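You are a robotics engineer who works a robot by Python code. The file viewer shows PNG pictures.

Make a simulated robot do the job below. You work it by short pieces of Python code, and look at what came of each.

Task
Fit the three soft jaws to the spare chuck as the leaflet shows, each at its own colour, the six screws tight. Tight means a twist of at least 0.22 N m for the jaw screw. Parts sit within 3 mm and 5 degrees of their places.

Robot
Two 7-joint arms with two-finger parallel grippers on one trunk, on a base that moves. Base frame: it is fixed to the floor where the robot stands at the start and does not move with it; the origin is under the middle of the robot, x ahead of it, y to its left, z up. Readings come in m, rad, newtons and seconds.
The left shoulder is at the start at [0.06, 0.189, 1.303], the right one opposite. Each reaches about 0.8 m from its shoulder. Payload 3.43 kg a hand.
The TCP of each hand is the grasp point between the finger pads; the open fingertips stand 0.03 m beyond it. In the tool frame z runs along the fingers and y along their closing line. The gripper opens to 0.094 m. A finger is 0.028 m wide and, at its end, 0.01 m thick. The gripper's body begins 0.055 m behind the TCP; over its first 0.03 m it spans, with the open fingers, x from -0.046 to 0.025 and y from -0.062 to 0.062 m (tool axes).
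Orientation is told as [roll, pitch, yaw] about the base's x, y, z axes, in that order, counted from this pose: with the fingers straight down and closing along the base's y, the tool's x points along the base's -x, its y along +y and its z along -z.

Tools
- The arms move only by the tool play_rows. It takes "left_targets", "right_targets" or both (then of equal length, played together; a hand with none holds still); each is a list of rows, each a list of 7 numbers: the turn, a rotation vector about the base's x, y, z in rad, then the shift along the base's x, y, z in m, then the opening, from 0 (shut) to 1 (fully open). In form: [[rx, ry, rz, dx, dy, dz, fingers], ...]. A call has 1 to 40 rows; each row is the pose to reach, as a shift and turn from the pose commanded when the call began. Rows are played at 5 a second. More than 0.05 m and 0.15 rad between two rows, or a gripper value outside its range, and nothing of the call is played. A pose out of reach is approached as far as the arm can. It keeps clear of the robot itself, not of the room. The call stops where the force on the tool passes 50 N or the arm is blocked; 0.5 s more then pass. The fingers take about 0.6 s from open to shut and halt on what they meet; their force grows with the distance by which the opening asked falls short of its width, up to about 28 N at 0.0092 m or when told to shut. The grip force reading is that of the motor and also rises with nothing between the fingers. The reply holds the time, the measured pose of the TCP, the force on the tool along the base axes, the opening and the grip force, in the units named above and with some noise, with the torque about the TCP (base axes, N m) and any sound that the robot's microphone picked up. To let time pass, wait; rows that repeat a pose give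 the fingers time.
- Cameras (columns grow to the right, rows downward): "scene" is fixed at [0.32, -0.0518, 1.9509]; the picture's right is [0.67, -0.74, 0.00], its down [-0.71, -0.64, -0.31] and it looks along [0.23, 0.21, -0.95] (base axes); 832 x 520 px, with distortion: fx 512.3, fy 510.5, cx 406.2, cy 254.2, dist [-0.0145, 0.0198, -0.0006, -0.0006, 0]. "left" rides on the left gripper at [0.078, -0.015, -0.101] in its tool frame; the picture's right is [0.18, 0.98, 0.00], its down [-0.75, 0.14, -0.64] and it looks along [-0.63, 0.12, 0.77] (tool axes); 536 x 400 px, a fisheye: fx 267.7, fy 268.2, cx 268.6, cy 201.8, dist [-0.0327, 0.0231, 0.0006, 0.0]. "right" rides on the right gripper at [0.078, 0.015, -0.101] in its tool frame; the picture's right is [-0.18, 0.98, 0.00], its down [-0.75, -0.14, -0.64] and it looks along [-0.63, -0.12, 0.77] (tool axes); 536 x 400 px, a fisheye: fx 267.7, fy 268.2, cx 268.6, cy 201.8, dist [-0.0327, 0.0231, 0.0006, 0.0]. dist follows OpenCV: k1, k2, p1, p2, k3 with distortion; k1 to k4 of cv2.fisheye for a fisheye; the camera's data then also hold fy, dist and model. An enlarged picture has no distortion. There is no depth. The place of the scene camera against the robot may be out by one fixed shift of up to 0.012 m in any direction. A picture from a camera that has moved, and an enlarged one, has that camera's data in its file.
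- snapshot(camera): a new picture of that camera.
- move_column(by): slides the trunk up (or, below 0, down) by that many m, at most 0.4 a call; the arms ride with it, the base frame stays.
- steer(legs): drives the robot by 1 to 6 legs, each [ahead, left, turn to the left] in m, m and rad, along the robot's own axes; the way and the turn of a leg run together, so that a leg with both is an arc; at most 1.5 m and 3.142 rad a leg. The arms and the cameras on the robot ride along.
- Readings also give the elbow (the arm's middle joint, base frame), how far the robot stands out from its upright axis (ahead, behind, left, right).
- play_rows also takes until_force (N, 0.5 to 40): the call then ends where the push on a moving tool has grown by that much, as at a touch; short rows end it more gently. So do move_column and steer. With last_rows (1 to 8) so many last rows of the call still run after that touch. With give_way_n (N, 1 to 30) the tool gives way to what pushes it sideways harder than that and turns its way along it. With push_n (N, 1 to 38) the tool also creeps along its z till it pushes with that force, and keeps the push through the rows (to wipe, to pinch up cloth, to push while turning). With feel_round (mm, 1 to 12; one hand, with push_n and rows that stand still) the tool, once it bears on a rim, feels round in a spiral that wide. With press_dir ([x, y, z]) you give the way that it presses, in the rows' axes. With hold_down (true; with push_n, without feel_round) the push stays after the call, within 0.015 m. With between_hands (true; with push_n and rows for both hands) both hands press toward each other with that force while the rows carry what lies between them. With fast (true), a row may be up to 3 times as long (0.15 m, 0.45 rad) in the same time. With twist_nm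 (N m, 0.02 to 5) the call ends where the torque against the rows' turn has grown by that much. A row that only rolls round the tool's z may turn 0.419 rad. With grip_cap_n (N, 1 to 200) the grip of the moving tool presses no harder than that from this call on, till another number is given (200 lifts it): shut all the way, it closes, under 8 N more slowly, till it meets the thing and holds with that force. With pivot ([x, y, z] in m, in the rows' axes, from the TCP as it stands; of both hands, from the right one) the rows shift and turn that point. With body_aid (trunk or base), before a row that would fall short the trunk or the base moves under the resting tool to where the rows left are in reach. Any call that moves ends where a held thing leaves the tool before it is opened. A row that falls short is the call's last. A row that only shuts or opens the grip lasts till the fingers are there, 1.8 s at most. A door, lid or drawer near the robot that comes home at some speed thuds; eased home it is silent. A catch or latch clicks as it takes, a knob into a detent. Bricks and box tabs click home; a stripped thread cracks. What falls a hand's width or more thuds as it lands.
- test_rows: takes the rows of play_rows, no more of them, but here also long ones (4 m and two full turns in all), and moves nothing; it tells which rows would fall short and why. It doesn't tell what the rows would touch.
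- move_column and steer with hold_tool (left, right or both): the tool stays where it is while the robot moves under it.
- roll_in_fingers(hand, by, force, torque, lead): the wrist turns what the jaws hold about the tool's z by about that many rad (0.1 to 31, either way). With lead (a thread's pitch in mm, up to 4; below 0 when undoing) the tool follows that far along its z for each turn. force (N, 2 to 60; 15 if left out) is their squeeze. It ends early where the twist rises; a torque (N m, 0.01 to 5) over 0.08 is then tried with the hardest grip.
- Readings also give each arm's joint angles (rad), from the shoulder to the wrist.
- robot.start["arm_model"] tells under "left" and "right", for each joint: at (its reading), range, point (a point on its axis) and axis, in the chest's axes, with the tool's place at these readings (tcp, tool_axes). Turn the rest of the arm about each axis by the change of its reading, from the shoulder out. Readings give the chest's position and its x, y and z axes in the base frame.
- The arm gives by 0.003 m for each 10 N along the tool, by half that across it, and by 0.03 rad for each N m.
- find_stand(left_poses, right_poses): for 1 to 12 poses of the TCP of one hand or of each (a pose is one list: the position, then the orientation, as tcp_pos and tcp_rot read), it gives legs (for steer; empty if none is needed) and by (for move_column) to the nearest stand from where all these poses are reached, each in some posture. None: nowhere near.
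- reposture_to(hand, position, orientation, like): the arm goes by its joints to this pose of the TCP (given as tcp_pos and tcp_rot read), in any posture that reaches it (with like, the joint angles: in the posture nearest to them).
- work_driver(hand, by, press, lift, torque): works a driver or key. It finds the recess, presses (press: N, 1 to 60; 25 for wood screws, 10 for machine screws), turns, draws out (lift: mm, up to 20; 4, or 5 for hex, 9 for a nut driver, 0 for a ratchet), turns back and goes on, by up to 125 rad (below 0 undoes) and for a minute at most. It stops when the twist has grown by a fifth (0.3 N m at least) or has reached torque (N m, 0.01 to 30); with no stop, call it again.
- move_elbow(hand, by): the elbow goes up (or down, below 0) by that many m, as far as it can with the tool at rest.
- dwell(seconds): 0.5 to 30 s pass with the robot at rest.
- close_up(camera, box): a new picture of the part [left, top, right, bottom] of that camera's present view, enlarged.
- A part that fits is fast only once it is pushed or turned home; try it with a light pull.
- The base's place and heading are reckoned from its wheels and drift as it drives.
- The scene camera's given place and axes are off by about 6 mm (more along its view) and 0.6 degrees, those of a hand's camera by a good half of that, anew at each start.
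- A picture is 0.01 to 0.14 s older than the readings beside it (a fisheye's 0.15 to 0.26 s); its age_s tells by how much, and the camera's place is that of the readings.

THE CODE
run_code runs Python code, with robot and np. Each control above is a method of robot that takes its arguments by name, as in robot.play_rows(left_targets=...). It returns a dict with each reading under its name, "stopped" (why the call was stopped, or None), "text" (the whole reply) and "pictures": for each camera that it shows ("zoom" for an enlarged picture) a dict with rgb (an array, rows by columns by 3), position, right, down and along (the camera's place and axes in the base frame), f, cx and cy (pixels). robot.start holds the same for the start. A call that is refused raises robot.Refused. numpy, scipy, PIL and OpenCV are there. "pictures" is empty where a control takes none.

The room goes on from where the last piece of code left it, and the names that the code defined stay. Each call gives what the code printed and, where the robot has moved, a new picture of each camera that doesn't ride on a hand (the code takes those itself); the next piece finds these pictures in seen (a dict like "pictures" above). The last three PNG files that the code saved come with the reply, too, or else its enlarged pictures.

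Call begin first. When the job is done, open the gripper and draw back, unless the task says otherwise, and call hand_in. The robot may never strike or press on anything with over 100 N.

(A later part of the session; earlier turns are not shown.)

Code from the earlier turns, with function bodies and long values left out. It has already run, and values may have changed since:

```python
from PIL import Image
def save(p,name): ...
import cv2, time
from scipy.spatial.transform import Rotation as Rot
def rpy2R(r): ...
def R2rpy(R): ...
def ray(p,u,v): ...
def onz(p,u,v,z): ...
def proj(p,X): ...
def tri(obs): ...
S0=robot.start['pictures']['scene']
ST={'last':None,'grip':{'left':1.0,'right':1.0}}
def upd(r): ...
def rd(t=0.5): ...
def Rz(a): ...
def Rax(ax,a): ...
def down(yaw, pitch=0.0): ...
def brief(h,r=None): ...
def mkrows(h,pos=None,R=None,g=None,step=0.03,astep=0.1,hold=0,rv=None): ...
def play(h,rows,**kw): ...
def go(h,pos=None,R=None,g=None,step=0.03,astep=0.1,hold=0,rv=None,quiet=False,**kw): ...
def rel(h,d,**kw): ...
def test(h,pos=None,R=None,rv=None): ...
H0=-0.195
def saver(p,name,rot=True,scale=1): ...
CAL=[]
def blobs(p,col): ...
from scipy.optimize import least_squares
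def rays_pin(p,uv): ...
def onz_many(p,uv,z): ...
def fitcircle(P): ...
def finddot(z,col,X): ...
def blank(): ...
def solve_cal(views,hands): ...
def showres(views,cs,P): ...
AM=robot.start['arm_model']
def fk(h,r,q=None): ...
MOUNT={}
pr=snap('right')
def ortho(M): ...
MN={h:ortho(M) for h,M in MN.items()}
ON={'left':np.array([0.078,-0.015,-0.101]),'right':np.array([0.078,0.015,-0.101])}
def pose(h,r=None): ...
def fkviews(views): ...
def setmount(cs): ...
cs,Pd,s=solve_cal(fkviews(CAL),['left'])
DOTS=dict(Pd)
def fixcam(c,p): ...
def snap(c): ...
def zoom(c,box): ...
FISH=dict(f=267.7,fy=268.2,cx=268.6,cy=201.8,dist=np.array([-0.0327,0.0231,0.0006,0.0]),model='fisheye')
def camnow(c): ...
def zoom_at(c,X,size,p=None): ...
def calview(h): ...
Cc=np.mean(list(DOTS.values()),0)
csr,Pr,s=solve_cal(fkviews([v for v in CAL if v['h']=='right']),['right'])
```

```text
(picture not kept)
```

```python
for v in CAL[-8:]: print(v['r']['right_joint angles'],v['r']['right_elbow'])
print(ST['last']['text'])
```

```text
[-0.346, 0.447, 0.394, 1.965, -0.005, 0.339, 0.353] [0.4925, -0.0646, 1.5217]
[-0.291, 0.307, 0.319, 2.005, 0.005, 0.504, -0.51] [0.4502, -0.076, 1.5578]
[-0.326, 0.501, 0.393, 1.888, -0.002, 0.361, -1.168] [0.5024, -0.0654, 1.5092]
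[-0.267, 0.443, 0.358, 1.89, 0.007, 0.452, -1.841] [0.49, -0.0808, 1.5269]
[-0.41, 0.394, 0.518, 1.836, -0.737, 0.457, -1.014] [0.4844, -0.0506, 1.5124]
[-0.302, 0.536, 0.234, 1.911, 0.0, 0.463, -2.695] [0.4967, -0.0712, 1.5266]
[-0.194, 0.33, 0.646, 1.909, 1.367, 0.222, -2.14] [0.4864, -0.0995, 1.5125]
[-0.407, -0.009, 0.953, 1.796, 2.091, -0.157, -1.709] [0.43, -0.0644, 1.5202]
time: 98.8
left_tcp_pos: [0.6207, 0.3999, 1.1177]
left_tcp_rot: [0.002, 0.0, -0.2]
left_wrist_force: [0.2, 0.3, -0.6]
left_mean force: [0.05, -0.14, 0.09]
left_wrist_torque: [0.0, 0.01, 0.02]
left_gripper_width: 0.094
left_grip_force: 0.0
left_joint angles: [0.634, 0.501, -0.101, 2.412, -0.003, 0.326, -0.634]
left_elbow: [0.5094, 0.3464, 1.5719]
right_tcp_pos: [0.6305, -0.0491, 1.0932]
right_tcp_rot: [-0.003, -0.349, -0.199]
right_wrist_force: [-0.7, 0.3, -0.6]
right_mean force: [0.13, 0.18, 0.07]
right_wrist_torque: [0.01, 0.02, 0.0]
right_gripper_width: 0.094
right_grip_force: 0.1
right_joint angles: [-0.407, -0.009, 0.953, 1.796, 2.091, -0.157, -1.709]
right_elbow: [0.43, -0.0644, 1.5202]
trunk travel left (down, up): [-0.871, 0.119]
robot x, y, heading: [0.2614, 0.1013, -0.195]
stands out: [0.417, 0.253, 0.424, 0.274]
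chest position: [0.2631, 0.1029, 1.2971]
chest axes: [[0.9806, -0.1961, -0.0011], [0.1961, 0.9806, -0.0009], [0.0012, 0.0006, 1.0]]
at 99 s; pictures: none, as the robot has not moved
```

```python
for z in (1.1,1.15,1.2): print(z,onz(S0,420,390,z),onz(S0,375,315,z),onz(S0,340,265,z))
for v in CAL[:13]: print(v['r']['left_joint angles'])
rel('right',[0.02,-0.03,0.12])
r=upd(robot.reposture_to(hand='right',position=[0.63,-0.1,1.2],orientation=[0,0,H0],like=[-0.28,0.2,0.2,2.0,0,0.7,0.28])); brief('right'); print(r['right_joint angles'])
for yaw,pit,off,hh in [(-1.0,0,-0.02,0.15),(-1.6,0,0.0,0.08),(-2.3,0,-0.02,0.11),(-0.6,0,-0.03,0.07),(0.1,0.3,-0.04,0.1)]:
    pos=Cc+Rz(yaw)@[off,0,0]+[0,0,hh]
    t=test('right',pos,down(yaw,pit))
    if 'every row' not in t: print(yaw,t); continue
    go('right',pos,down(yaw,pit),hold=3); calview('right')
csr,Pr,s=solve_cal(fkviews([v for v in CAL if v['h']=='right']),['right']); print(csr,Pr)
for k in Pr: print(k,(Pr[k]-Pd[k])*1000)
blank()
```

```text
1.1 [ 0.372  -0.0349  1.1   ] [0.4133 0.1029 1.1   ] [0.4372 0.2084 1.1   ]
1.15 [ 0.369  -0.0359  1.15  ] [0.4078 0.0938 1.15  ] [0.4303 0.1931 1.15  ]
1.2 [ 0.3659 -0.0369  1.2   ] [0.4024 0.0847 1.2   ] [0.4234 0.1778 1.2   ]
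[-0.609, 0.843, -0.129, 1.836, 0.009, 0.59, 0.604]
[-0.681, 0.883, -0.072, 1.878, -0.009, 0.454, 0.682]
[-0.702, 0.784, -0.112, 1.838, -0.003, 0.628, 1.501]
[-0.661, 0.873, -0.052, 1.798, -0.002, 0.52, 2.157]
[-0.672, 0.916, -0.061, 1.702, 0.0, 0.588, 2.772]
[-0.627, 0.744, 0.044, 1.88, 0.559, 0.227, 2.199]
[-0.766, 0.642, 0.183, 1.909, -1.03, 0.278, 1.744]
[-0.651, 0.696, -0.12, 1.93, -0.007, 0.634, -0.143]
[-0.66, 0.908, -0.059, 1.784, -0.012, 0.506, -0.731]
[-0.606, 0.845, -0.051, 1.805, 0.003, 0.548, -1.492]
[-0.703, 0.885, -0.024, 1.765, -0.525, 0.628, -0.953]
[-0.621, 0.84, -0.07, 1.751, -0.003, 0.621, -2.279]
[-0.634, 0.709, 0.185, 1.92, 0.918, 0.059, -1.082]
right pos [ 0.6307 -0.0992  1.2005] rot [ 0.002 -0.002 -0.192] F [0.2, -0.4, -0.9]  T [0.0, 0.01, 0.0] w 0.094 gf 0.0 stop None
[-0.182, 0.454, -0.215, 2.18, 0.003, 0.723, 0.173]
right [ 0.6217 -0.0334  1.1232] [-0.003, -0.002, -1.005] ['r1', 'r2', 'y1', 'y2', 'b1', 'b2']
right [ 0.6305 -0.0494  1.0536] [0.004, -0.002, -1.599] ['r2', 'y1', 'y2', 'b1', 'b2']
right [ 0.6432 -0.0343  1.0823] [-0.003, -0.003, -2.3] ['r1', 'r2', 'y1', 'b1', 'b2']
right [ 0.6044 -0.0335  1.0429] [-0.008, -0.002, -0.608] ['r1', 'r2', 'y1', 'y2']
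right [ 0.5902 -0.0542  1.0736] [0.001, 0.303, 0.102] ['r1', 'r2']
rms mm 0.28714312569147027 max 0.9827143210888604
sd [1.4911 1.6615 1.5527 0.3845 0.5225 0.4762 0.3005 0.1939 0.7806]
{'right': array([ 0.0001, -0.0001,  0.006 ,  0.0012,  0.0001, -0.0048])} {'r1': array([ 0.5554, -0.0648,  0.9731]), 'r2': array([ 0.566 , -0.0097,  0.9729]), 'y1': array([ 0.6289, -0.128 ,  0.9733]), 'y2': array([ 0.6817, -0.1095,  0.9733]), 'b1': array([0.6575, 0.0222, 0.973 ]), 'b2': array([ 0.6999, -0.0144,  0.9729])}
r1 [ 1.7345 -0.8338  0.2039]
r2 [ 1.7387 -0.9897 -0.2812]
y1 [ 1.7537 -0.2221  0.1743]
y2 [ 1.4123 -0.3116  0.1046]
b1 [ 1.3303 -1.0289  0.0412]
b2 [ 1.0521 -0.7257 -0.0392]
at 120 s; pictures: scene, z.png
```

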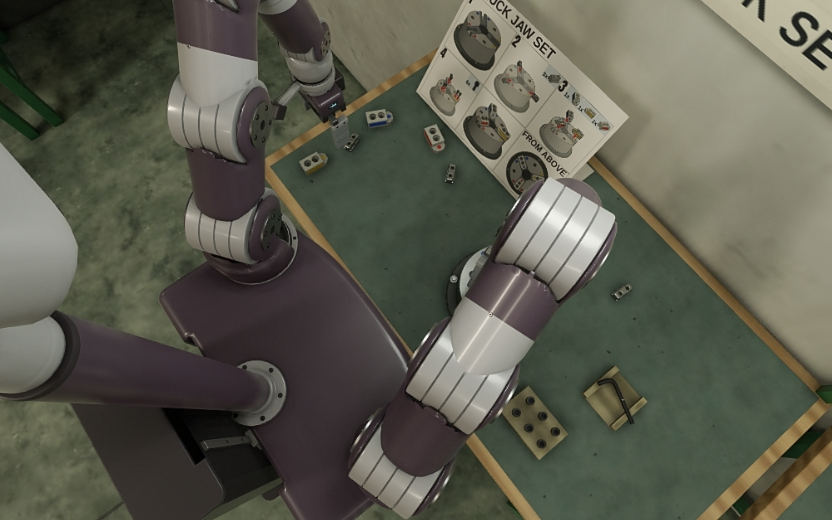

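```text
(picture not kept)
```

```python
setmount(csr)
def chuckfit(P):
    c=np.mean(list(P.values()),0); ang={}
    for k in 'ryb':
        m=(P[k+'1']+P[k+'2'])/2-c; ang[k]=np.arctan2(m[1],m[0])
    a=np.angle(np.exp(1j*ang['r'])+np.exp(1j*(ang['y']-2*np.pi/3))+np.exp(1j*(ang['b']+2*np.pi/3)))
    print('centre',c,ang,'red dir',a,'radii',[round(np.linalg.norm(v-c)*1000,2) for v in P.values()],'pair',[round(np.linalg.norm(P[k+'1']-P[k+'2'])*1000,2) for k in 'ryb'])
    return c,a
CH={'left':chuckfit(Pd),'right':chuckfit(Pr)}
def wrap(a): return (a+np.pi)%(2*np.pi)-np.pi
def sdir(h,k): return wrap(CH[h][1]+{'r':0,'y':2*np.pi/3,'b':-2*np.pi/3}[k])
def sp(h,k,r,t=0,z=0):
    # point r outward along slot k, t to the left when looking inward, z over the chuck face
    a=sdir(h,k); return CH[h][0]+np.array([np.cos(a),np.sin(a),0])*r+np.array([np.sin(a),-np.cos(a),0])*t+[0,0,z]
from PIL import ImageDraw
def rect(p,O,ex,ey,w,hgt,ppm=10,grid=5,marks=()):
    """picture of the plane O+a*ex+b*ey, a to the right, b upward, sizes in mm"""
    W,Hh=int(w*ppm),int(hgt*ppm)
    a=(np.arange(W)-W/2)/ppm/1000; b=-(np.arange(Hh)-Hh/2)/ppm/1000
    A,B=np.meshgrid(a,b); X=np.array(O)+A[...,None]*np.array(ex)+B[...,None]*np.array(ey)
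    uv=proj(p,X.reshape(-1,3)).reshape(Hh,W,2).astype(np.float32)
    im=cv2.remap(p['rgb'],uv[...,0],uv[...,1],cv2.INTER_CUBIC)
    return im
def gridim(im,ppm,grid=5,gain=1.0,lines=True):
    im=Image.fromarray(np.clip(255*(im/255.)**(1/gain),0,255).astype(np.uint8)); d=ImageDraw.Draw(im,'RGBA'); W,Hh=im.size
    if grid:
      for k in range(-int(W/2/ppm/grid),int(W/2/ppm/grid)+1):
        x=W/2+k*grid*ppm; d.line([x,0,x,Hh if lines or k==0 else 12],fill=(0,255,255,150 if k==0 else 60)); d.text((x+2,2),str(k*grid),fill=(255,255,0,255))
      for k in range(-int(Hh/2/ppm/grid),int(Hh/2/ppm/grid)+1):
        y=Hh/2-k*grid*ppm; d.line([0,y,W if lines or k==0 else 12,y],fill=(0,255,255,150 if k==0 else 60)); d.text((2,y+1),str(k*grid),fill=(255,255,0,255))
    return im
def top(p,O,yaw,w=70,hgt=70,ppm=12,grid=5,gain=1.3,lines=True):
    # seen from above, with the direction yaw pointing up the picture
    ey=np.array([np.cos(yaw),np.sin(yaw),0]); ex=np.array([np.sin(yaw),-np.cos(yaw),0])
    return gridim(rect(p,O,ex,ey,w,hgt,ppm),ppm,grid,gain,lines)
def hcat(ims):
    o=Image.new('RGB',(sum(i.width for i in ims),max(i.height for i in ims))); x=0
    for i in ims: o.paste(i,(x,0)); x+=i.width
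    return o
go('right',[0.6,-0.15,1.15],down(H0)); go('right',[0.58,-0.33,1.12],down(H0))
yb=sdir('left','b')+np.pi-2*np.pi; print(yb)
go('left',[0.66,0.2,1.12],down(-1.2))
pos=sp('left','b',0.115,0,0.055); print(test('left',pos,down(yb)))
go('left',pos,down(yb),hold=3); rd(0.6)
zb1=zoom_at('left',sp('left','b',0.07),0.08); save(snap('left'),'a.png'); saver(zb1,'b.png',scale=2)
top(zb1,sp('left','b',0.06,0,0.002),yb,70,80).save('c.png')
```

```text
centre [ 0.6301 -0.05    0.973 ] {'r': np.float64(2.9518333289537475), 'y': np.float64(-1.2383124995891224), 'b': np.float64(0.857045959399335)} red dir 2.951250698662138 radii [np.float64(77.65), np.float64(77.7), np.float64(77.78), np.float64(77.63), np.float64(77.78), np.float64(77.84)] pair [np.float64(56.22), np.float64(56.25), np.float64(56.47)]
centre [ 0.6316 -0.0507  0.9731] {'r': np.float64(2.9543071764022506), 'y': np.float64(-1.2353756787310182), 'b': np.float64(0.8585767047892928)} red dir 2.953564503202368 radii [np.float64(77.44), np.float64(77.34), np.float64(77.31), np.float64(77.28), np.float64(77.4), np.float64(77.42)] pair [np.float64(56.06), np.float64(55.9), np.float64(56.07)]
-2.2847370573208505
every row is in reach
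at 130 s; pictures: scene, a.png, b.png, c.png
```

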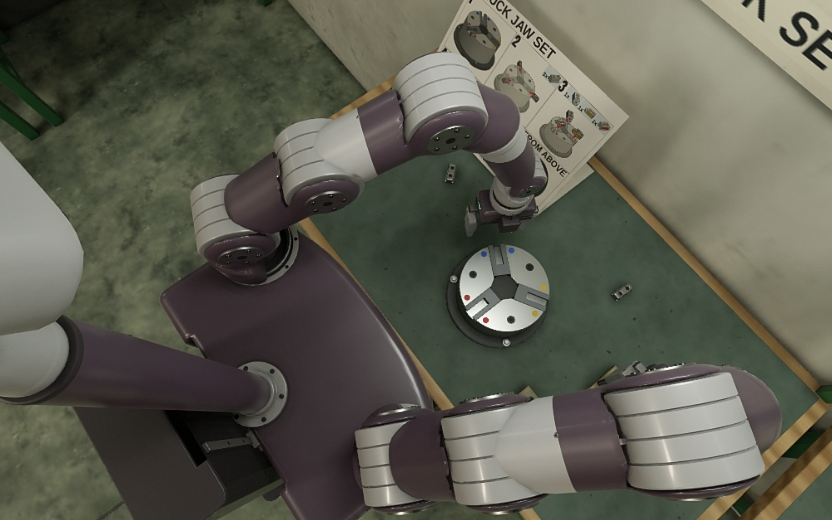

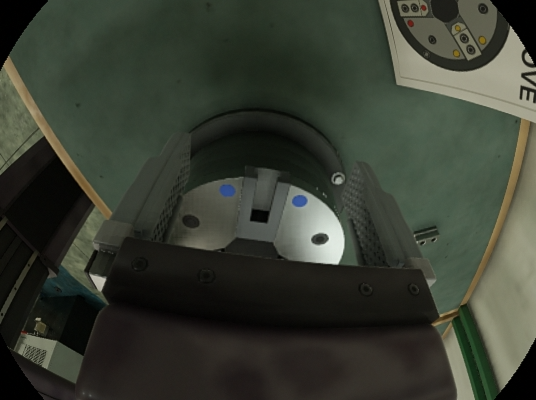

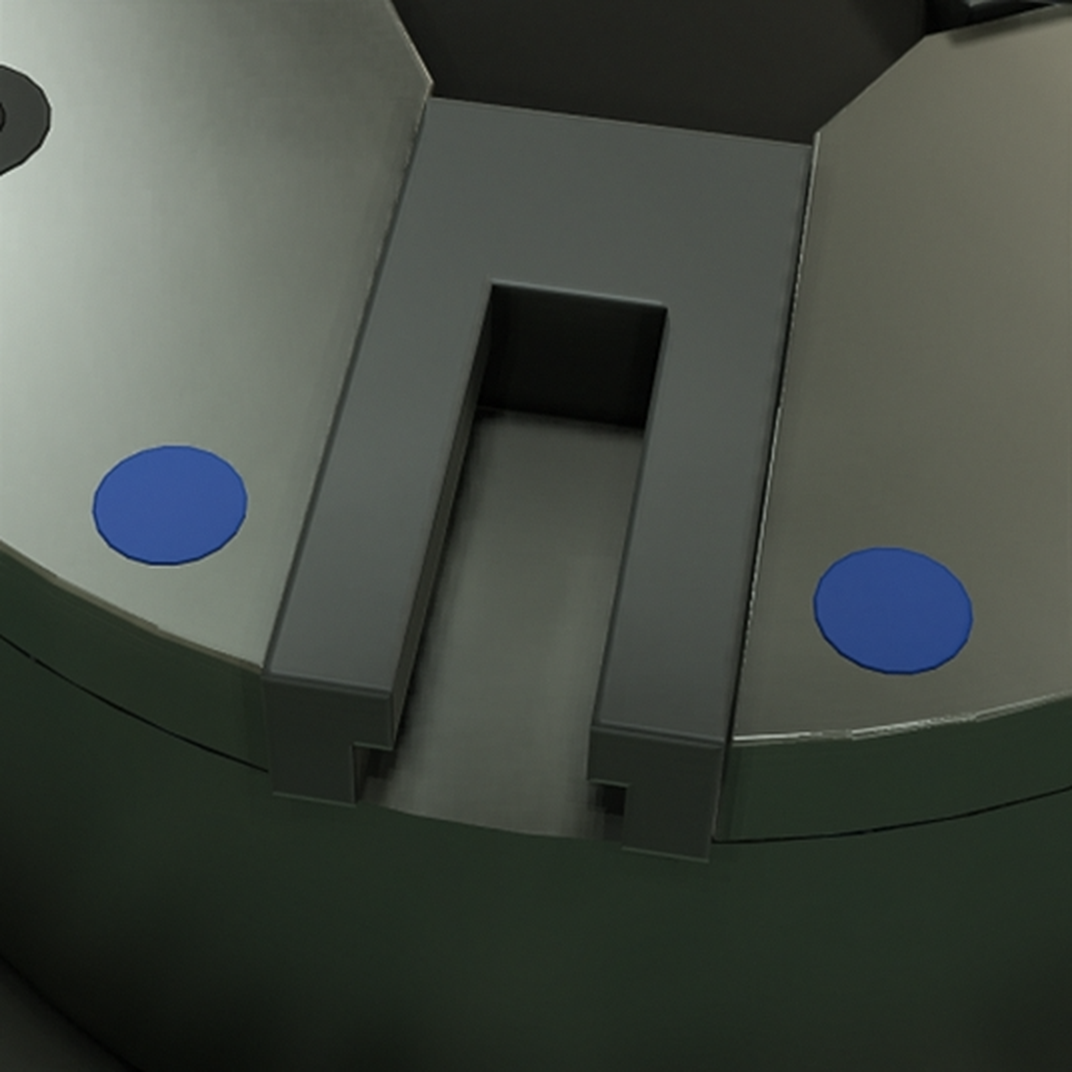

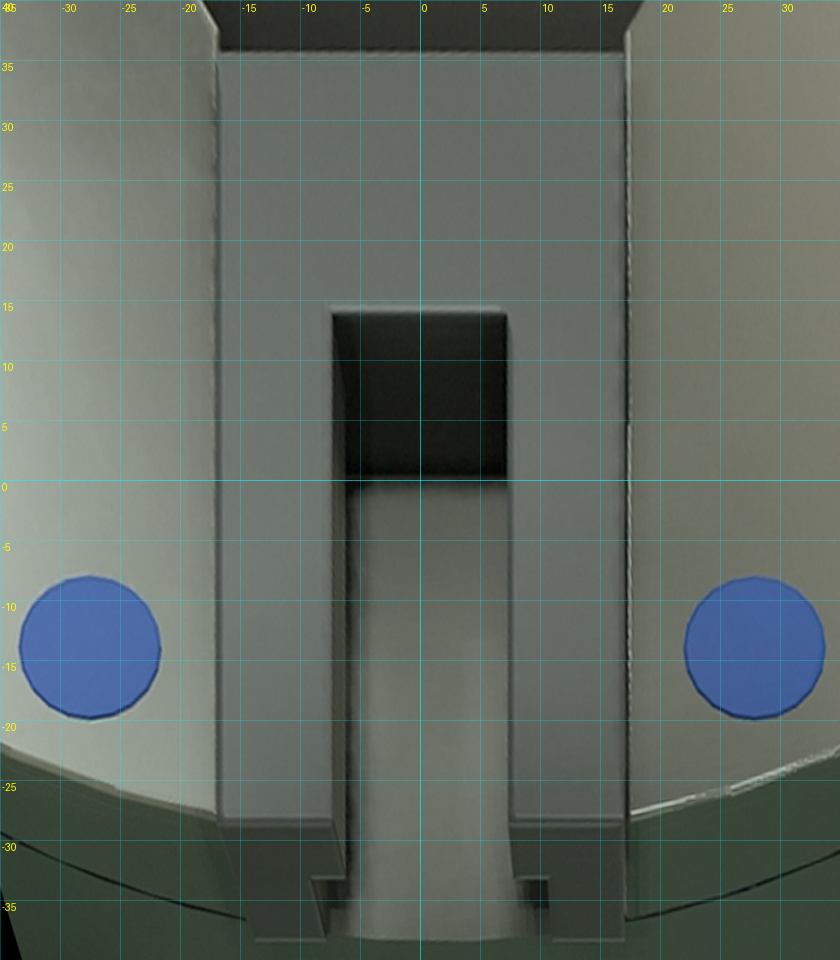

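```python
go('left',sp('left','b',0.025,0,0.055),down(yb),hold=3); rd(0.6)
zb2=zoom_at('left',sp('left','b',0.065),0.08)
top(zb2,sp('left','b',0.06,0,0.002),yb,70,80).save('a.png')
print(zb1['position']-CH['left'][0],zb2['position']-CH['left'][0])
def toslot(h,k,X):
    a=sdir(h,k); d=np.array(X)-CH[h][0]; return np.array([d@[np.cos(a),np.sin(a),0],d@[np.sin(a),-np.cos(a),0],d[2]])*1000
print(toslot('left','b',zb1['position']),toslot('left','b',zb2['position']))
```

```text
[0.1164 0.1615 0.1582] [0.0605 0.09   0.1566]
[198.2988 -17.7855 158.1962] [107.6664 -13.181  156.5573]
at 132 s; pictures: scene, a.png
```

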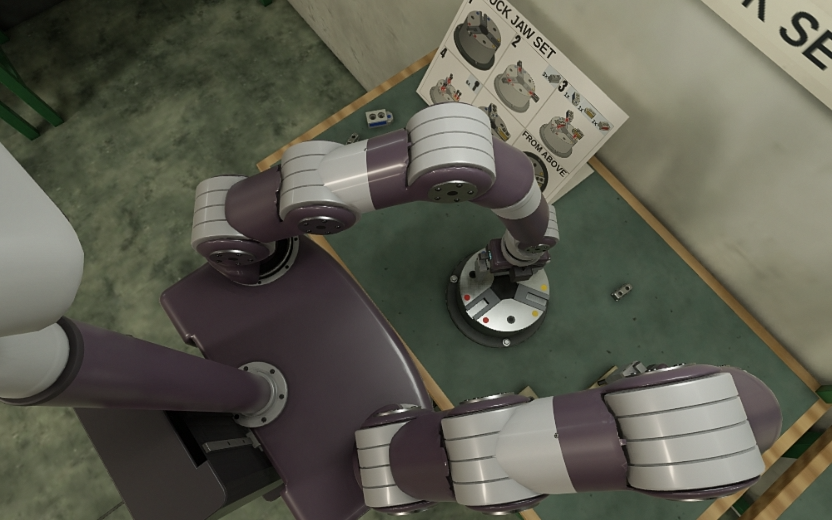

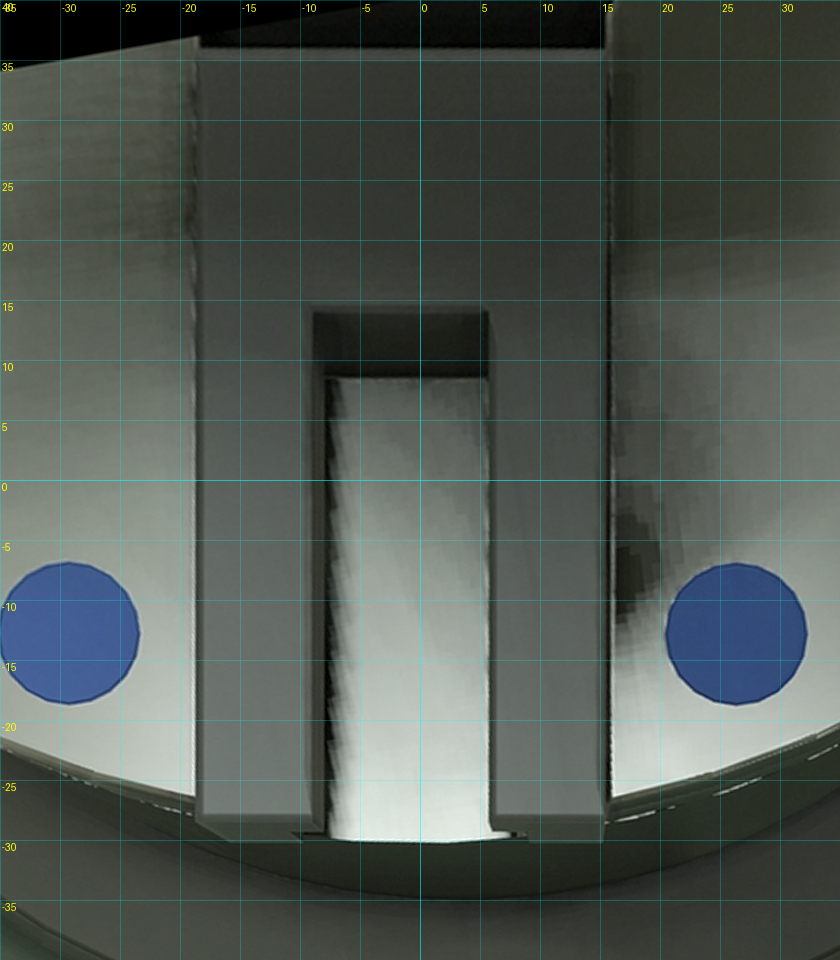

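```python
def state(h):
    r=ST['last']; p,R=pose(h)
    print(r['time'],'fk',toslot(h,'b',p),R2rpy(R),'tcp',toslot(h,'b',r[h+'_tcp_pos']),r[h+'_joint angles'],r['chest position'],r['chest axes'][0],r['robot x, y, heading'])
def dotoff(h,k):
    X=(Pd if h=='left' else Pr)[k]
    z=zoom_at(h,X,0.04); f=finddot(z,k[0],X); return None if f is None else (f[0]-X)*1000
state('left')
for i in range(3):
    rd(1.0); state('left'); print(dotoff('left','b1'),dotoff('left','b2'))
blank()
```

```text
131.9 fk [25.4726  3.1508 54.9376] [ 0.0001 -0.0001 -2.2885] tcp [25.8733  3.4294 54.757 ] [-0.611, 0.953, -0.054, 1.801, 0.002, 0.44, -1.482] [0.2628, 0.099, 1.299] [0.9806, -0.1961, -0.0017] [0.2614, 0.1013, -0.195]
132.9 fk [25.4344  3.1481 54.9024] [ 0.     -0.0003 -2.2885] tcp [25.9489  3.3639 54.757 ] [-0.611, 0.953, -0.054, 1.801, 0.002, 0.44, -1.482] [0.2628, 0.099, 1.299] [0.9806, -0.1961, -0.0018] [0.2614, 0.1013, -0.195]
[ 1.2821 -1.274   0.    ] [ 1.1213 -1.292   0.    ]
133.9 fk [25.4549  3.1304 54.9024] [ 0.     -0.0002 -2.2885] tcp [25.8733  3.4294 54.757 ] [-0.611, 0.953, -0.054, 1.801, 0.002, 0.44, -1.482] [0.2628, 0.099, 1.299] [0.9806, -0.1961, -0.0018] [0.2614, 0.1013, -0.195]
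[ 1.2969 -1.2363  0.    ] [ 1.1338 -1.2519  0.    ]
134.9 fk [25.4549  3.1304 54.9024] [ 0.     -0.0002 -2.2885] tcp [25.8733  3.4294 54.757 ] [-0.611, 0.953, -0.054, 1.801, 0.002, 0.44, -1.482] [0.2628, 0.099, 1.299] [0.9806, -0.1961, -0.0018] [0.2614, 0.1013, -0.195]
[ 1.2981 -1.2376  0.    ] [ 1.1356 -1.2529  0.    ]
at 135 s; pictures: scene, z.png
```

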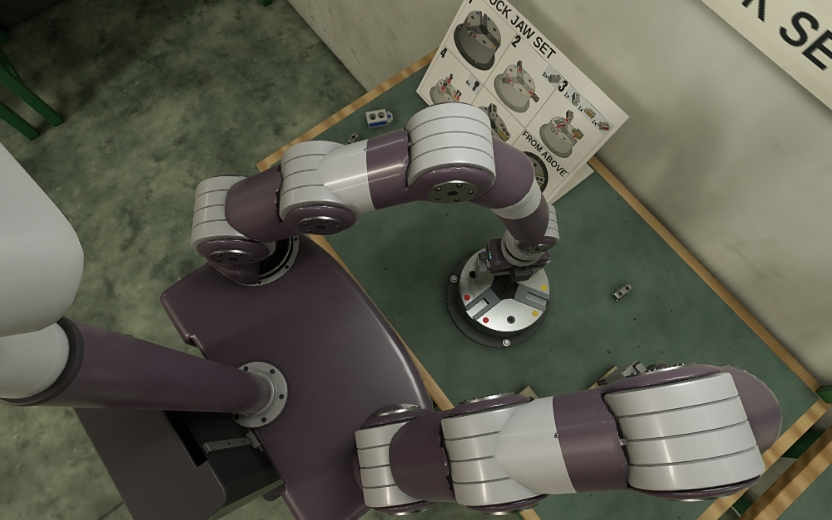

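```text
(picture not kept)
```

```python
for v in CAL: r=v['r']; print(v['h'],r['chest position'],r['chest axes'],r['trunk travel left (down, up)'])
print(ST['last']['chest position'],ST['last']['chest axes'],ST['last']['trunk travel left (down, up)'])
CHEST={'xy':np.array([0.2612,0.1007]),'lever':0.0}
def fk(h,r,q=None):
    m=AM[h]; q=np.array(r[h+'_joint angles'] if q is None else q)-np.array(m['at'])
    R=np.eye(3); t=np.zeros(3)
    for i in range(7):
        Ri=Rax(m['axis'][i],q[i]); pi=np.array(m['point'][i]); ti=pi-Ri@pi
        t=R@ti+t; R=R@Ri
    pt=R@np.array(m['tcp'])+t; Rt=R@np.array(m['tool_axes']).T
    A=ortho(np.array(r['chest axes']).T)
    tt=r['trunk travel left (down, up)']
    c=np.r_[CHEST['xy']+CHEST['lever']*(A[:2,2]-np.array([0.0015,0.0])),1.3035-(tt[1]-0.115)]
    return A@pt+c,A@Rt
calview('left')
for lever in (0,0.3,0.6,1.2):
    CHEST['lever']=lever; print(lever)
    c_,P_,s_=solve_cal(fkviews(CAL),['left','right']); print(c_)
blank()
```

```text
left [0.2613, 0.1008, 1.3035] [[0.9806, -0.1961, -0.0014], [0.1961, 0.9806, 0.0012], [0.0012, -0.0014, 1.0]] [-0.875, 0.115]
left [0.2611, 0.1007, 1.3035] [[0.9806, -0.1961, -0.0013], [0.1961, 0.9806, 0.0012], [0.0011, -0.0015, 1.0]] [-0.875, 0.115]
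left [0.261, 0.1007, 1.3035] [[0.9806, -0.1961, -0.0013], [0.1961, 0.9806, 0.0012], [0.001, -0.0015, 1.0]] [-0.875, 0.115]
left [0.2612, 0.1007, 1.3035] [[0.9806, -0.1961, -0.0014], [0.1961, 0.9806, 0.0012], [0.0012, -0.0015, 1.0]] [-0.875, 0.115]
left [0.2612, 0.1006, 1.3035] [[0.9806, -0.1961, -0.0014], [0.1961, 0.9806, 0.0013], [0.0012, -0.0015, 1.0]] [-0.875, 0.115]
left [0.2612, 0.1009, 1.3035] [[0.9806, -0.196, -0.0013], [0.1961, 0.9806, 0.0011], [0.0011, -0.0013, 1.0]] [-0.875, 0.115]
left [0.261, 0.1007, 1.3035] [[0.9806, -0.1961, -0.0013], [0.1961, 0.9806, 0.0013], [0.001, -0.0015, 1.0]] [-0.875, 0.115]
left [0.2611, 0.1009, 1.3035] [[0.9806, -0.1961, -0.0013], [0.1961, 0.9806, 0.0011], [0.001, -0.0014, 1.0]] [-0.875, 0.115]
left [0.2612, 0.1007, 1.3035] [[0.9806, -0.1961, -0.0014], [0.1961, 0.9806, 0.0012], [0.0011, -0.0015, 1.0]] [-0.875, 0.115]
left [0.2612, 0.1008, 1.3035] [[0.9806, -0.1961, -0.0014], [0.1961, 0.9806, 0.0011], [0.0012, -0.0014, 1.0]] [-0.875, 0.115]
left [0.2612, 0.1007, 1.3035] [[0.9806, -0.1961, -0.0014], [0.1961, 0.9806, 0.0012], [0.0011, -0.0015, 1.0]] [-0.875, 0.115]
left [0.2613, 0.1008, 1.3035] [[0.9806, -0.1961, -0.0014], [0.1961, 0.9806, 0.0012], [0.0012, -0.0014, 1.0]] [-0.875, 0.115]
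left [0.2611, 0.1009, 1.3035] [[0.9806, -0.1961, -0.0013], [0.1961, 0.9806, 0.0011], [0.0011, -0.0014, 1.0]] [-0.875, 0.115]
right [0.2624, 0.103, 1.2978] [[0.9806, -0.1961, -0.0013], [0.1961, 0.9806, -0.0009], [0.0014, 0.0006, 1.0]] [-0.871, 0.119]
right [0.2624, 0.1029, 1.2978] [[0.9806, -0.1961, -0.0013], [0.1961, 0.9806, -0.0008], [0.0014, 0.0005, 1.0]] [-0.871, 0.119]
right [0.2625, 0.103, 1.2978] [[0.9806, -0.1961, -0.0013], [0.1961, 0.9806, -0.0009], [0.0015, 0.0006, 1.0]] [-0.871, 0.119]
right [0.2625, 0.1029, 1.2978] [[0.9806, -0.1961, -0.0013], [0.1961, 0.9806, -0.0008], [0.0015, 0.0006, 1.0]] [-0.871, 0.119]
right [0.2624, 0.103, 1.2978] [[0.9806, -0.1961, -0.0013], [0.1961, 0.9806, -0.0009], [0.0014, 0.0007, 1.0]] [-0.871, 0.119]
right [0.2625, 0.1029, 1.2978] [[0.9806, -0.1961, -0.0014], [0.1961, 0.9806, -0.0009], [0.0015, 0.0006, 1.0]] [-0.871, 0.119]
right [0.2632, 0.1017, 1.3016] [[0.9806, -0.1961, -0.0012], [0.1961, 0.9806, -0.0008], [0.0014, 0.0005, 1.0]] [-0.871, 0.119]
right [0.2631, 0.1029, 1.2971] [[0.9806, -0.1961, -0.0011], [0.1961, 0.9806, -0.0009], [0.0012, 0.0006, 1.0]] [-0.871, 0.119]
right [0.2633, 0.1032, 1.2989] [[0.9806, -0.1961, -0.0013], [0.1961, 0.9806, -0.0009], [0.0014, 0.0007, 1.0]] [-0.871, 0.119]
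right [0.2635, 0.1032, 1.2989] [[0.9806, -0.1961, -0.0014], [0.1961, 0.9806, -0.0009], [0.0016, 0.0006, 1.0]] [-0.871, 0.119]
right [0.2635, 0.1032, 1.2989] [[0.9806, -0.1961, -0.0014], [0.1961, 0.9806, -0.001], [0.0016, 0.0007, 1.0]] [-0.871, 0.119]
right [0.2634, 0.1032, 1.2989] [[0.9806, -0.1961, -0.0014], [0.1961, 0.9806, -0.001], [0.0015, 0.0007, 1.0]] [-0.871, 0.119]
right [0.2635, 0.1032, 1.2989] [[0.9806, -0.1961, -0.0014], [0.1961, 0.9806, -0.0009], [0.0016, 0.0006, 1.0]] [-0.871, 0.119]
[0.2628, 0.099, 1.299] [[0.9806, -0.1961, -0.0018], [0.1961, 0.9806, 0.0013], [0.0015, -0.0017, 1.0]] [-0.871, 0.119]
left [ 0.6475 -0.0311  1.0284] [0.0, 0.0, -2.288] ['r1', 'b1', 'b2']
0
rms mm 0.7276528049003163 max 2.0421679832000468
sd [3.5195 3.5971 3.1354 0.8711 1.0923 0.7873 3.5498 3.6764 3.1115 0.9318 1.0994 0.8335 0.5118 0.3624 1.229 ]
{'left': array([ 0.0042, -0.0048, -0.0202, -0.0001, -0.0022, -0.0041]), 'right': array([ 0.0035,  0.0114, -0.0043, -0.0003,  0.0001, -0.0064])}
0.3
rms mm 0.5991645234552754 max 1.688760266217091
sd [2.8992 2.9634 2.587  0.7156 0.8987 0.648  2.9283 3.0329 2.5682 0.7667 0.9046 0.6866 0.4215 0.2983 1.0123]
{'left': array([ 0.0031, -0.0044, -0.0166, -0.0004, -0.0024, -0.0039]), 'right': array([ 0.004 ,  0.0098, -0.0024, -0.0001,  0.0004, -0.0061])}
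0.6
rms mm 0.48246444222381674 max 1.5340164835022374
sd [2.3353 2.3872 2.0874 0.5749 0.723  0.5217 2.3621 2.4467 2.0729 0.6169 0.7279 0.553  0.3394 0.2402 0.8154]
{'left': array([ 0.0019, -0.0041, -0.0129, -0.0006, -0.0026, -0.0037]), 'right': array([ 0.0045,  0.0082, -0.0004,  0.0001,  0.0006, -0.0058])}
1.2
rms mm 0.3360898740416421 max 1.5670648577481572
sd [1.6274 1.6642 1.46   0.3986 0.5028 0.3631 1.6511 1.7103 1.4509 0.429  0.5063 0.3855 0.2365 0.1672 0.5683]
{'left': array([-0.0006, -0.0034, -0.0056, -0.0011, -0.0029, -0.0033]), 'right': array([ 0.0055,  0.005 ,  0.0036,  0.0004,  0.001 , -0.0052])}
at 135 s; pictures: scene, z.png
```

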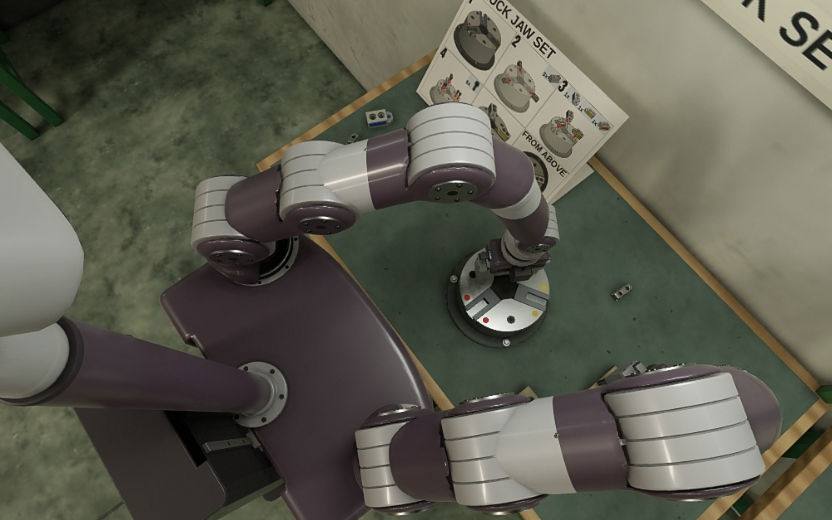

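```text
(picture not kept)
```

```python
CHEST['lever']=1.25
cs,Pd,s=solve_cal(fkviews([v for v in CAL if v['h']=='left']),['left']); print(cs); setmount(cs)
csr,Pr,s=solve_cal(fkviews([v for v in CAL if v['h']=='right']),['right']); print(csr); setmount(csr)
showres(fkviews([v for v in CAL if v['h']=='left'][-2:]),cs,Pd)
CH={'left':chuckfit(Pd),'right':chuckfit(Pr)}; DOTS=dict(Pd)
print(MOUNT)
go('left',[0.66,0.1,1.1],down(-1.2)); go('left',[0.70,0.28,1.02],down(H0),hold=3); rd(0.6)
pA=snap('left'); save(pA,'a.png')
```

```text
rms mm 0.22857899368300688 max 0.7770482409614476
sd [1.1652 1.2767 1.366  0.2853 0.4009 0.3503 0.2448 0.1834 0.5201]
{'left': array([-0.0007, -0.0059,  0.0006, -0.0009, -0.0027, -0.0032])}
rms mm 0.37377562385151797 max 1.4454380859943161
sd [1.9234 2.1281 1.9889 0.5013 0.6836 0.6212 0.3925 0.2521 1.0211]
{'right': array([ 0.0042,  0.0073,  0.0004,  0.0001,  0.0003, -0.006 ])}
left [0.001, -0.294, -1.005] [ 0.078 -0.015 -0.101] [0.2614, 0.1013, -0.195] [0.2611, 0.1009, 1.3035]
     [('r1', [0.01, 0.23]), ('y1', [-0.02, 0.4]), ('y2', [0.06, 0.18]), ('b1', [0.07, -0.07]), ('b2', [-0.01, -0.02])]
left [0.0, 0.0, -2.288] [ 0.078 -0.015 -0.101] [0.2614, 0.1013, -0.195] [0.2628, 0.099, 1.299]
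     [('r1', [-0.52, -0.0]), ('b1', [0.03, 0.14]), ('b2', [0.01, -0.0])]
centre [ 0.6296 -0.0518  0.9734] {'r': np.float64(2.9515090638425803), 'y': np.float64(-1.2386399175294274), 'b': np.float64(0.8566135703511653)} red dir 2.9508893412904107 radii [np.float64(77.51), np.float64(77.57), np.float64(77.65), np.float64(77.49), np.float64(77.66), np.float64(77.71)] pair [np.float64(56.07), np.float64(56.16), np.float64(56.39)]
centre [ 0.6298 -0.0522  0.9712] {'r': np.float64(2.962670298424449), 'y': np.float64(-1.2269383913527148), 'b': np.float64(0.8675666162874449)} red dir 2.962161276841016 radii [np.float64(78.53), np.float64(78.56), np.float64(78.54), np.float64(78.52), np.float64(78.6), np.float64(78.63)] pair [np.float64(56.85), np.float64(56.9), np.float64(57.04)]
{'left': (array([ 0.0818, -0.0166, -0.1017]), array([[ 0.1786, -0.7544, -0.6316],
       [ 0.9839,  0.1379,  0.1135],
       [ 0.0015, -0.6417,  0.7669]])), 'right': (array([ 0.0816,  0.0157, -0.1058]), array([[-0.1779, -0.7568, -0.629 ],
       [ 0.984 , -0.1413, -0.1083],
       [-0.0069, -0.6382,  0.7698]]))}
at 142 s; pictures: scene, a.png
```

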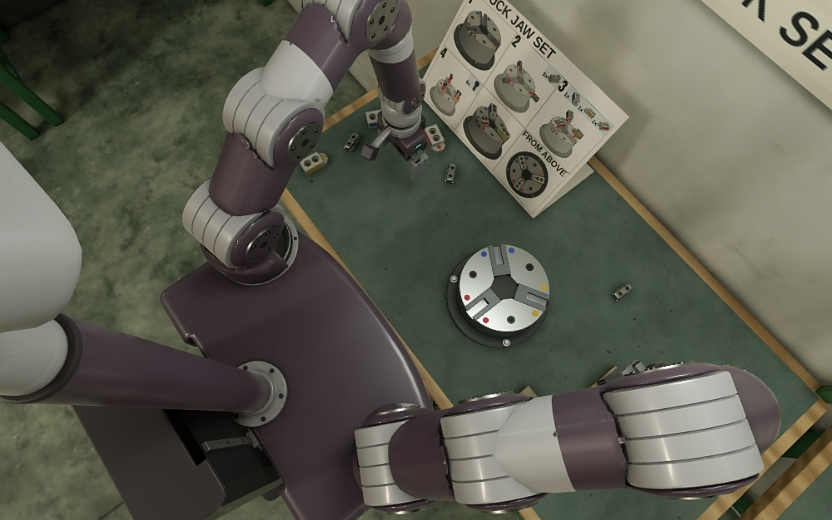

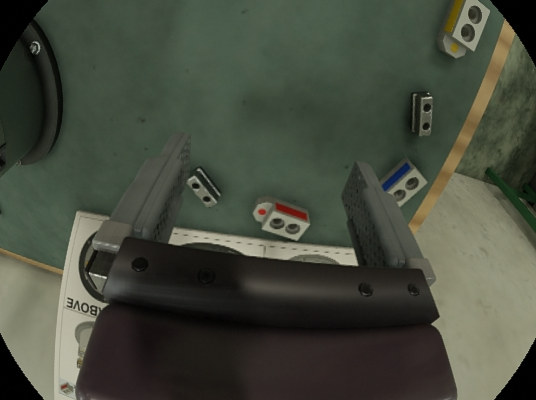

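```python
def solve_rigid(views,h,Pref):
    c0=np.mean(list(Pref.values()),0)
    def P_(x): return {k:Rz(x[9])@(v-c0)+c0+x[6:9] for k,v in Pref.items()}
    def res(x):
        P=P_(x); out=[]
        for v in views:
            M=v['M']@Rot.from_rotvec(x[:3]).as_matrix(); o=v['pos']+v['M']@x[3:6]
            for k,d in v['obs'].items():
                w=M@d; w/=np.linalg.norm(w); e=P[k]-o; out+=list(e-w*(e@w))
        return np.r_[out,x[:3]*0.01,x[3:6]*0.03]*1000
    s=least_squares(res,np.zeros(10)); print('rms',np.sqrt(np.mean(s.fun**2)),s.x*1000)
    return {h:s.x[:6]},P_(s.x)
RV=[v for v in CAL if v['h']=='right']
c_,P_=solve_rigid(fkviews(RV),'right',Pd); showres(fkviews(RV),c_,P_)
RV2=[v for v in RV if abs(v['r']['right_joint angles'][4])<1.0]
csr,Pr=solve_rigid(fkviews(RV2),'right',Pd); showres(fkviews(RV2),csr,Pr); setmount(csr); CH['right']=chuckfit(Pr); print(MOUNT['right'])
ZT=0.875
PARTS={'nB':onz(pA,204,189,ZT+0.018),'nA':onz(pA,426,116,ZT+0.018),'jr':onz(pA,286,226,ZT+0.025),'jb':onz(pA,405,187,ZT+0.025),'jy':onz(pA,471,24,ZT+0.025)}
print(PARTS)
V1={k:zoom_at('left',X,0.1) for k,X in PARTS.items()}
hcat([Image.fromarray(V1[k]['rgb']) for k in ('nB','nA','jr')]).save('a.png')
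```

```text
rms 0.38578379743320823 [ 6.1545  7.2467  0.6507  0.0974  1.3178 -4.798   0.1643 -0.3154 -0.1897 10.933 ]
right [-0.004, 0.005, -0.2] [ 0.078  0.015 -0.101] [0.2614, 0.1013, -0.195] [0.2624, 0.103, 1.2978]
     [('r1', [0.25, -0.33]), ('r2', [0.38, 0.14]), ('y2', [0.43, -0.1]), ('b2', [0.75, -0.01])]
right [0.0, -0.006, 0.6] [ 0.078  0.015 -0.101] [0.2614, 0.1013, -0.195] [0.2624, 0.1029, 1.2978]
     [('r1', [0.11, -0.15]), ('r2', [0.19, 0.06]), ('y1', [0.09, -0.06]), ('y2', [-0.03, -0.15]), ('b1', [0.15, -0.23]), ('b2', [-0.23, -0.3])]
right [0.002, 0.002, 1.299] [ 0.078  0.015 -0.101] [0.2614, 0.1013, -0.195] [0.2625, 0.103, 1.2978]
     [('r1', [-0.29, 0.33]), ('y1', [0.27, 0.08]), ('y2', [0.45, 0.05]), ('b1', [0.11, 0.26]), ('b2', [-0.0, 0.18])]
right [0.003, -0.003, 1.904] [ 0.078  0.015 -0.101] [0.2614, 0.1013, -0.195] [0.2625, 0.1029, 1.2978]
     [('r2', [-0.24, 0.53]), ('y1', [-0.02, 0.38]), ('y2', [0.3, 0.47]), ('b1', [-0.09, 0.48]), ('b2', [-0.09, 0.6])]
right [-0.002, 0.302, 1.901] [ 0.078  0.015 -0.101] [0.2614, 0.1013, -0.195] [0.2624, 0.103, 1.2978]
     [('r2', [-0.06, 0.25]), ('y1', [-0.13, -0.03]), ('y2', [0.21, -0.09]), ('b2', [-0.09, -0.14])]
right [0.002, -0.004, 2.798] [ 0.078  0.015 -0.101] [0.2614, 0.1013, -0.195] [0.2625, 0.1029, 1.2978]
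     [('r1', [-0.17, -0.26]), ('r2', [0.17, -0.21]), ('y1', [-0.12, -0.16]), ('y2', [0.15, -0.1]), ('b1', [-0.11, 0.02]), ('b2', [-0.15, 0.26])]
right [0.003, -0.3, 0.797] [ 0.078  0.015 -0.101] [0.2614, 0.1013, -0.195] [0.2632, 0.1017, 1.3016]
     [('r2', [-0.24, -1.59]), ('y1', [-1.03, 0.21]), ('y2', [-1.98, -0.13]), ('b1', [-1.8, -2.32]), ('b2', [-2.75, -1.73])]
right [-0.003, -0.349, -0.199] [ 0.078  0.015 -0.101] [0.2614, 0.1013, -0.195] [0.2631, 0.1029, 1.2971]
     [('y1', [1.37, -1.06]), ('y2', [1.73, -0.74]), ('b1', [1.71, 0.36]), ('b2', [1.76, 0.05])]
right [-0.003, -0.002, -1.005] [ 0.078  0.015 -0.101] [0.2614, 0.1013, -0.195] [0.2633, 0.1032, 1.2989]
     [('r1', [-0.34, 0.08]), ('r2', [-0.29, 0.24]), ('y1', [-0.23, 0.6]), ('y2', [-0.19, 0.44]), ('b1', [-0.01, 0.13]), ('b2', [-0.11, 0.15])]
right [0.004, -0.002, -1.599] [ 0.078  0.015 -0.101] [0.2614, 0.1013, -0.195] [0.2635, 0.1032, 1.2989]
     [('r2', [-0.26, -0.3]), ('y1', [0.12, -0.21]), ('y2', [0.33, -0.5]), ('b1', [-0.03, -0.27]), ('b2', [0.2, -0.41])]
right [-0.003, -0.003, -2.3] [ 0.078  0.015 -0.101] [0.2614, 0.1013, -0.195] [0.2635, 0.1032, 1.2989]
     [('r1', [0.23, 0.31]), ('r2', [0.22, 0.46]), ('y1', [0.26, 0.25]), ('b1', [-0.05, 0.49]), ('b2', [0.11, 0.35])]
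right [-0.008, -0.002, -0.608] [ 0.078  0.015 -0.101] [0.2614, 0.1013, -0.195] [0.2634, 0.1032, 1.2989]
     [('r1', [-0.27, -0.57]), ('r2', [-0.12, -0.25]), ('y1', [-0.33, 0.13]), ('y2', [-0.41, 0.15])]
right [0.001, 0.303, 0.102] [ 0.078  0.015 -0.101] [0.2614, 0.1013, -0.195] [0.2635, 0.1032, 1.2989]
     [('r1', [-0.34, 0.47]), ('r2', [-0.12, 0.76])]
rms 0.1681406264292804 [ 1.0918  4.9596  3.3699  0.4922  0.5209 -5.5085  0.1801 -0.2091  0.796   7.3722]
right [-0.004, 0.005, -0.2] [ 0.078  0.015 -0.101] [0.2614, 0.1013, -0.195] [0.2624, 0.103, 1.2978]
     [('r1', [0.15, -0.22]), ('r2', [0.24, 0.05]), ('y2', [0.35, -0.14]), ('b2', [0.59, -0.08])]
right [0.0, -0.006, 0.6] [ 0.078  0.015 -0.101] [0.2614, 0.1013, -0.195] [0.2624, 0.1029, 1.2978]
     [('r1', [0.3, -0.2]), ('r2', [0.37, -0.11]), ('y1', [0.12, 0.06]), ('y2', [0.03, -0.1]), ('b1', [0.31, -0.27]), ('b2', [-0.02, -0.28])]
right [0.002, 0.002, 1.299] [ 0.078  0.015 -0.101] [0.2614, 0.1013, -0.195] [0.2625, 0.103, 1.2978]
     [('r1', [-0.28, -0.03]), ('y1', [-0.03, -0.03]), ('y2', [-0.0, -0.13]), ('b1', [-0.07, 0.01]), ('b2', [-0.26, -0.07])]
right [0.003, -0.003, 1.904] [ 0.078  0.015 -0.101] [0.2614, 0.1013, -0.195] [0.2625, 0.1029, 1.2978]
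     [('r2', [-0.23, 0.39]), ('y1', [-0.01, 0.27]), ('y2', [0.12, 0.3]), ('b1', [-0.15, 0.39]), ('b2', [-0.21, 0.38])]
right [-0.002, 0.302, 1.901] [ 0.078  0.015 -0.101] [0.2614, 0.1013, -0.195] [0.2624, 0.103, 1.2978]
     [('r2', [-0.04, 0.31]), ('y1', [-0.04, 0.09]), ('y2', [0.16, -0.0]), ('b2', [-0.1, -0.02])]
right [0.002, -0.004, 2.798] [ 0.078  0.015 -0.101] [0.2614, 0.1013, -0.195] [0.2625, 0.1029, 1.2978]
     [('r1', [-0.16, -0.37]), ('r2', [0.11, -0.33]), ('y1', [0.02, -0.17]), ('y2', [0.17, -0.15]), ('b1', [-0.11, -0.27]), ('b2', [-0.2, -0.08])]
right [-0.003, -0.002, -1.005] [ 0.078  0.015 -0.101] [0.2614, 0.1013, -0.195] [0.2633, 0.1032, 1.2989]
     [('r1', [-0.17, -0.01]), ('r2', [-0.11, 0.09]), ('y1', [-0.14, 0.35]), ('y2', [-0.11, 0.17]), ('b1', [-0.1, -0.12]), ('b2', [-0.22, -0.05])]
right [0.004, -0.002, -1.599] [ 0.078  0.015 -0.101] [0.2614, 0.1013, -0.195] [0.2635, 0.1032, 1.2989]
     [('r2', [0.14, -0.15]), ('y1', [0.23, -0.08]), ('y2', [0.38, -0.28]), ('b1', [0.03, -0.23]), ('b2', [0.08, -0.22])]
right [-0.003, -0.003, -2.3] [ 0.078  0.015 -0.101] [0.2614, 0.1013, -0.195] [0.2635, 0.1032, 1.2989]
     [('r1', [0.28, 0.19]), ('r2', [0.4, 0.34]), ('y1', [0.31, 0.23]), ('b1', [0.11, 0.3]), ('b2', [0.12, 0.3])]
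right [-0.008, -0.002, -0.608] [ 0.078  0.015 -0.101] [0.2614, 0.1013, -0.195] [0.2634, 0.1032, 1.2989]
     [('r1', [-0.43, -0.26]), ('r2', [-0.33, -0.09]), ('y1', [-0.51, 0.23]), ('y2', [-0.53, 0.14])]
right [0.001, 0.303, 0.102] [ 0.078  0.015 -0.101] [0.2614, 0.1013, -0.195] [0.2635, 0.1032, 1.2989]
     [('r1', [-0.22, 0.27]), ('r2', [-0.05, 0.42])]
centre [ 0.6298 -0.052   0.9742] {'r': np.float64(2.958881221855344), 'y': np.float64(-1.2312677595166603), 'b': np.float64(0.8639857283639288)} red dir 2.9582614993031755 radii [np.float64(77.51), np.float64(77.57), np.float64(77.65), np.float64(77.49), np.float64(77.66), np.float64(77.71)] pair [np.float64(56.07), np.float64(56.16), np.float64(56.39)]
(array([ 0.081 ,  0.0161, -0.1056]), array([[-0.1816, -0.7542, -0.631 ],
       [ 0.9834, -0.1438, -0.1111],
       [-0.007 , -0.6407,  0.7678]]))
{'nB': array([0.7866, 0.2065, 0.893 ]), 'nA': array([0.6955, 0.4353, 0.893 ]), 'jr': array([0.8361, 0.2961, 0.9   ]), 'jb': array([0.7795, 0.4301, 0.9   ]), 'jy': array([0.5921, 0.4627, 0.9   ])}
at 142 s; pictures: a.png
```

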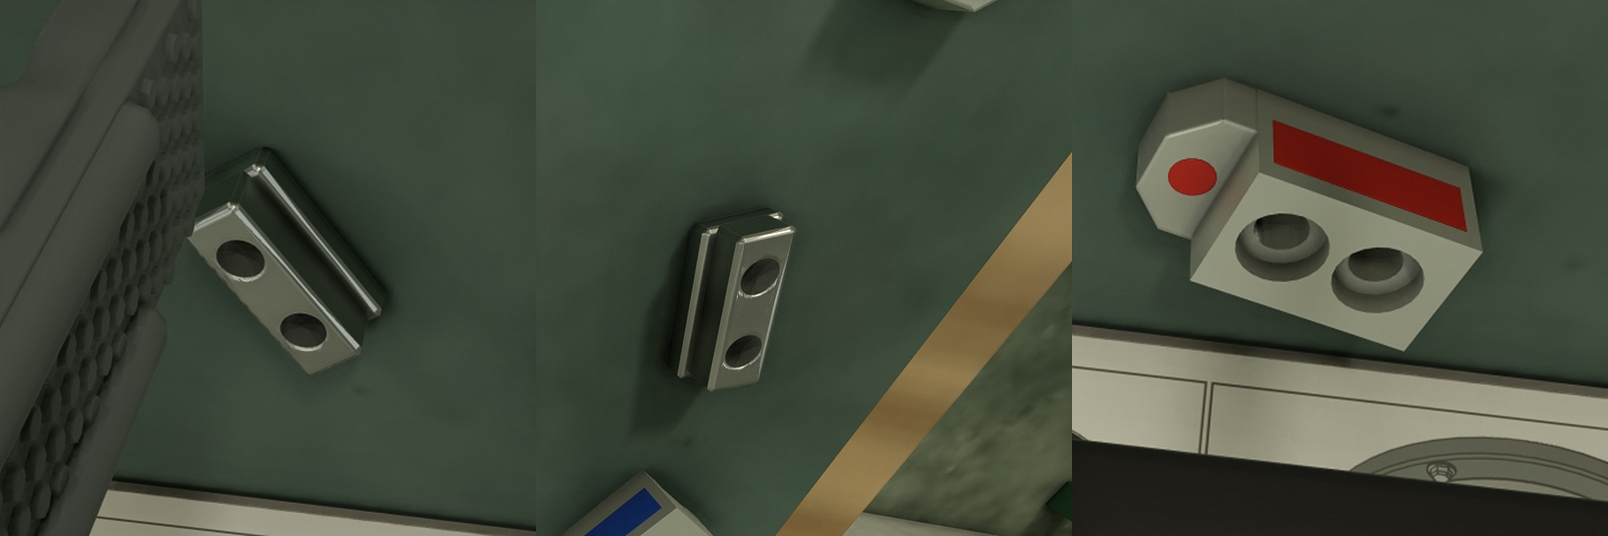

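```python
h1=onz(V1['nB'],241,259,0.893); h2=onz(V1['nB'],303,331,0.893); print(h1,h2,np.linalg.norm(h1-h2))
yB=np.arctan2(*(h2-h1)[[1,0]]); print(yB)
nB=(h1+h2)/2
pos=nB+Rz(yB)@[0.0,0,0]+[0,0,0.085]; print(test('left',pos,down(yB)))
go('left',pos,down(yB),hold=3); rd(0.6)
save(snap('left'),'a.png')
z2=zoom_at('left',nB,0.07); saver(z2,'b.png',rot=False,scale=2)
```

```text
[0.7829 0.1981 0.893 ] [0.8015 0.2075 0.893 ] 0.020845952364858124
0.4665867234389181
every row is in reach
at 144 s; pictures: scene, a.png, b.png
```

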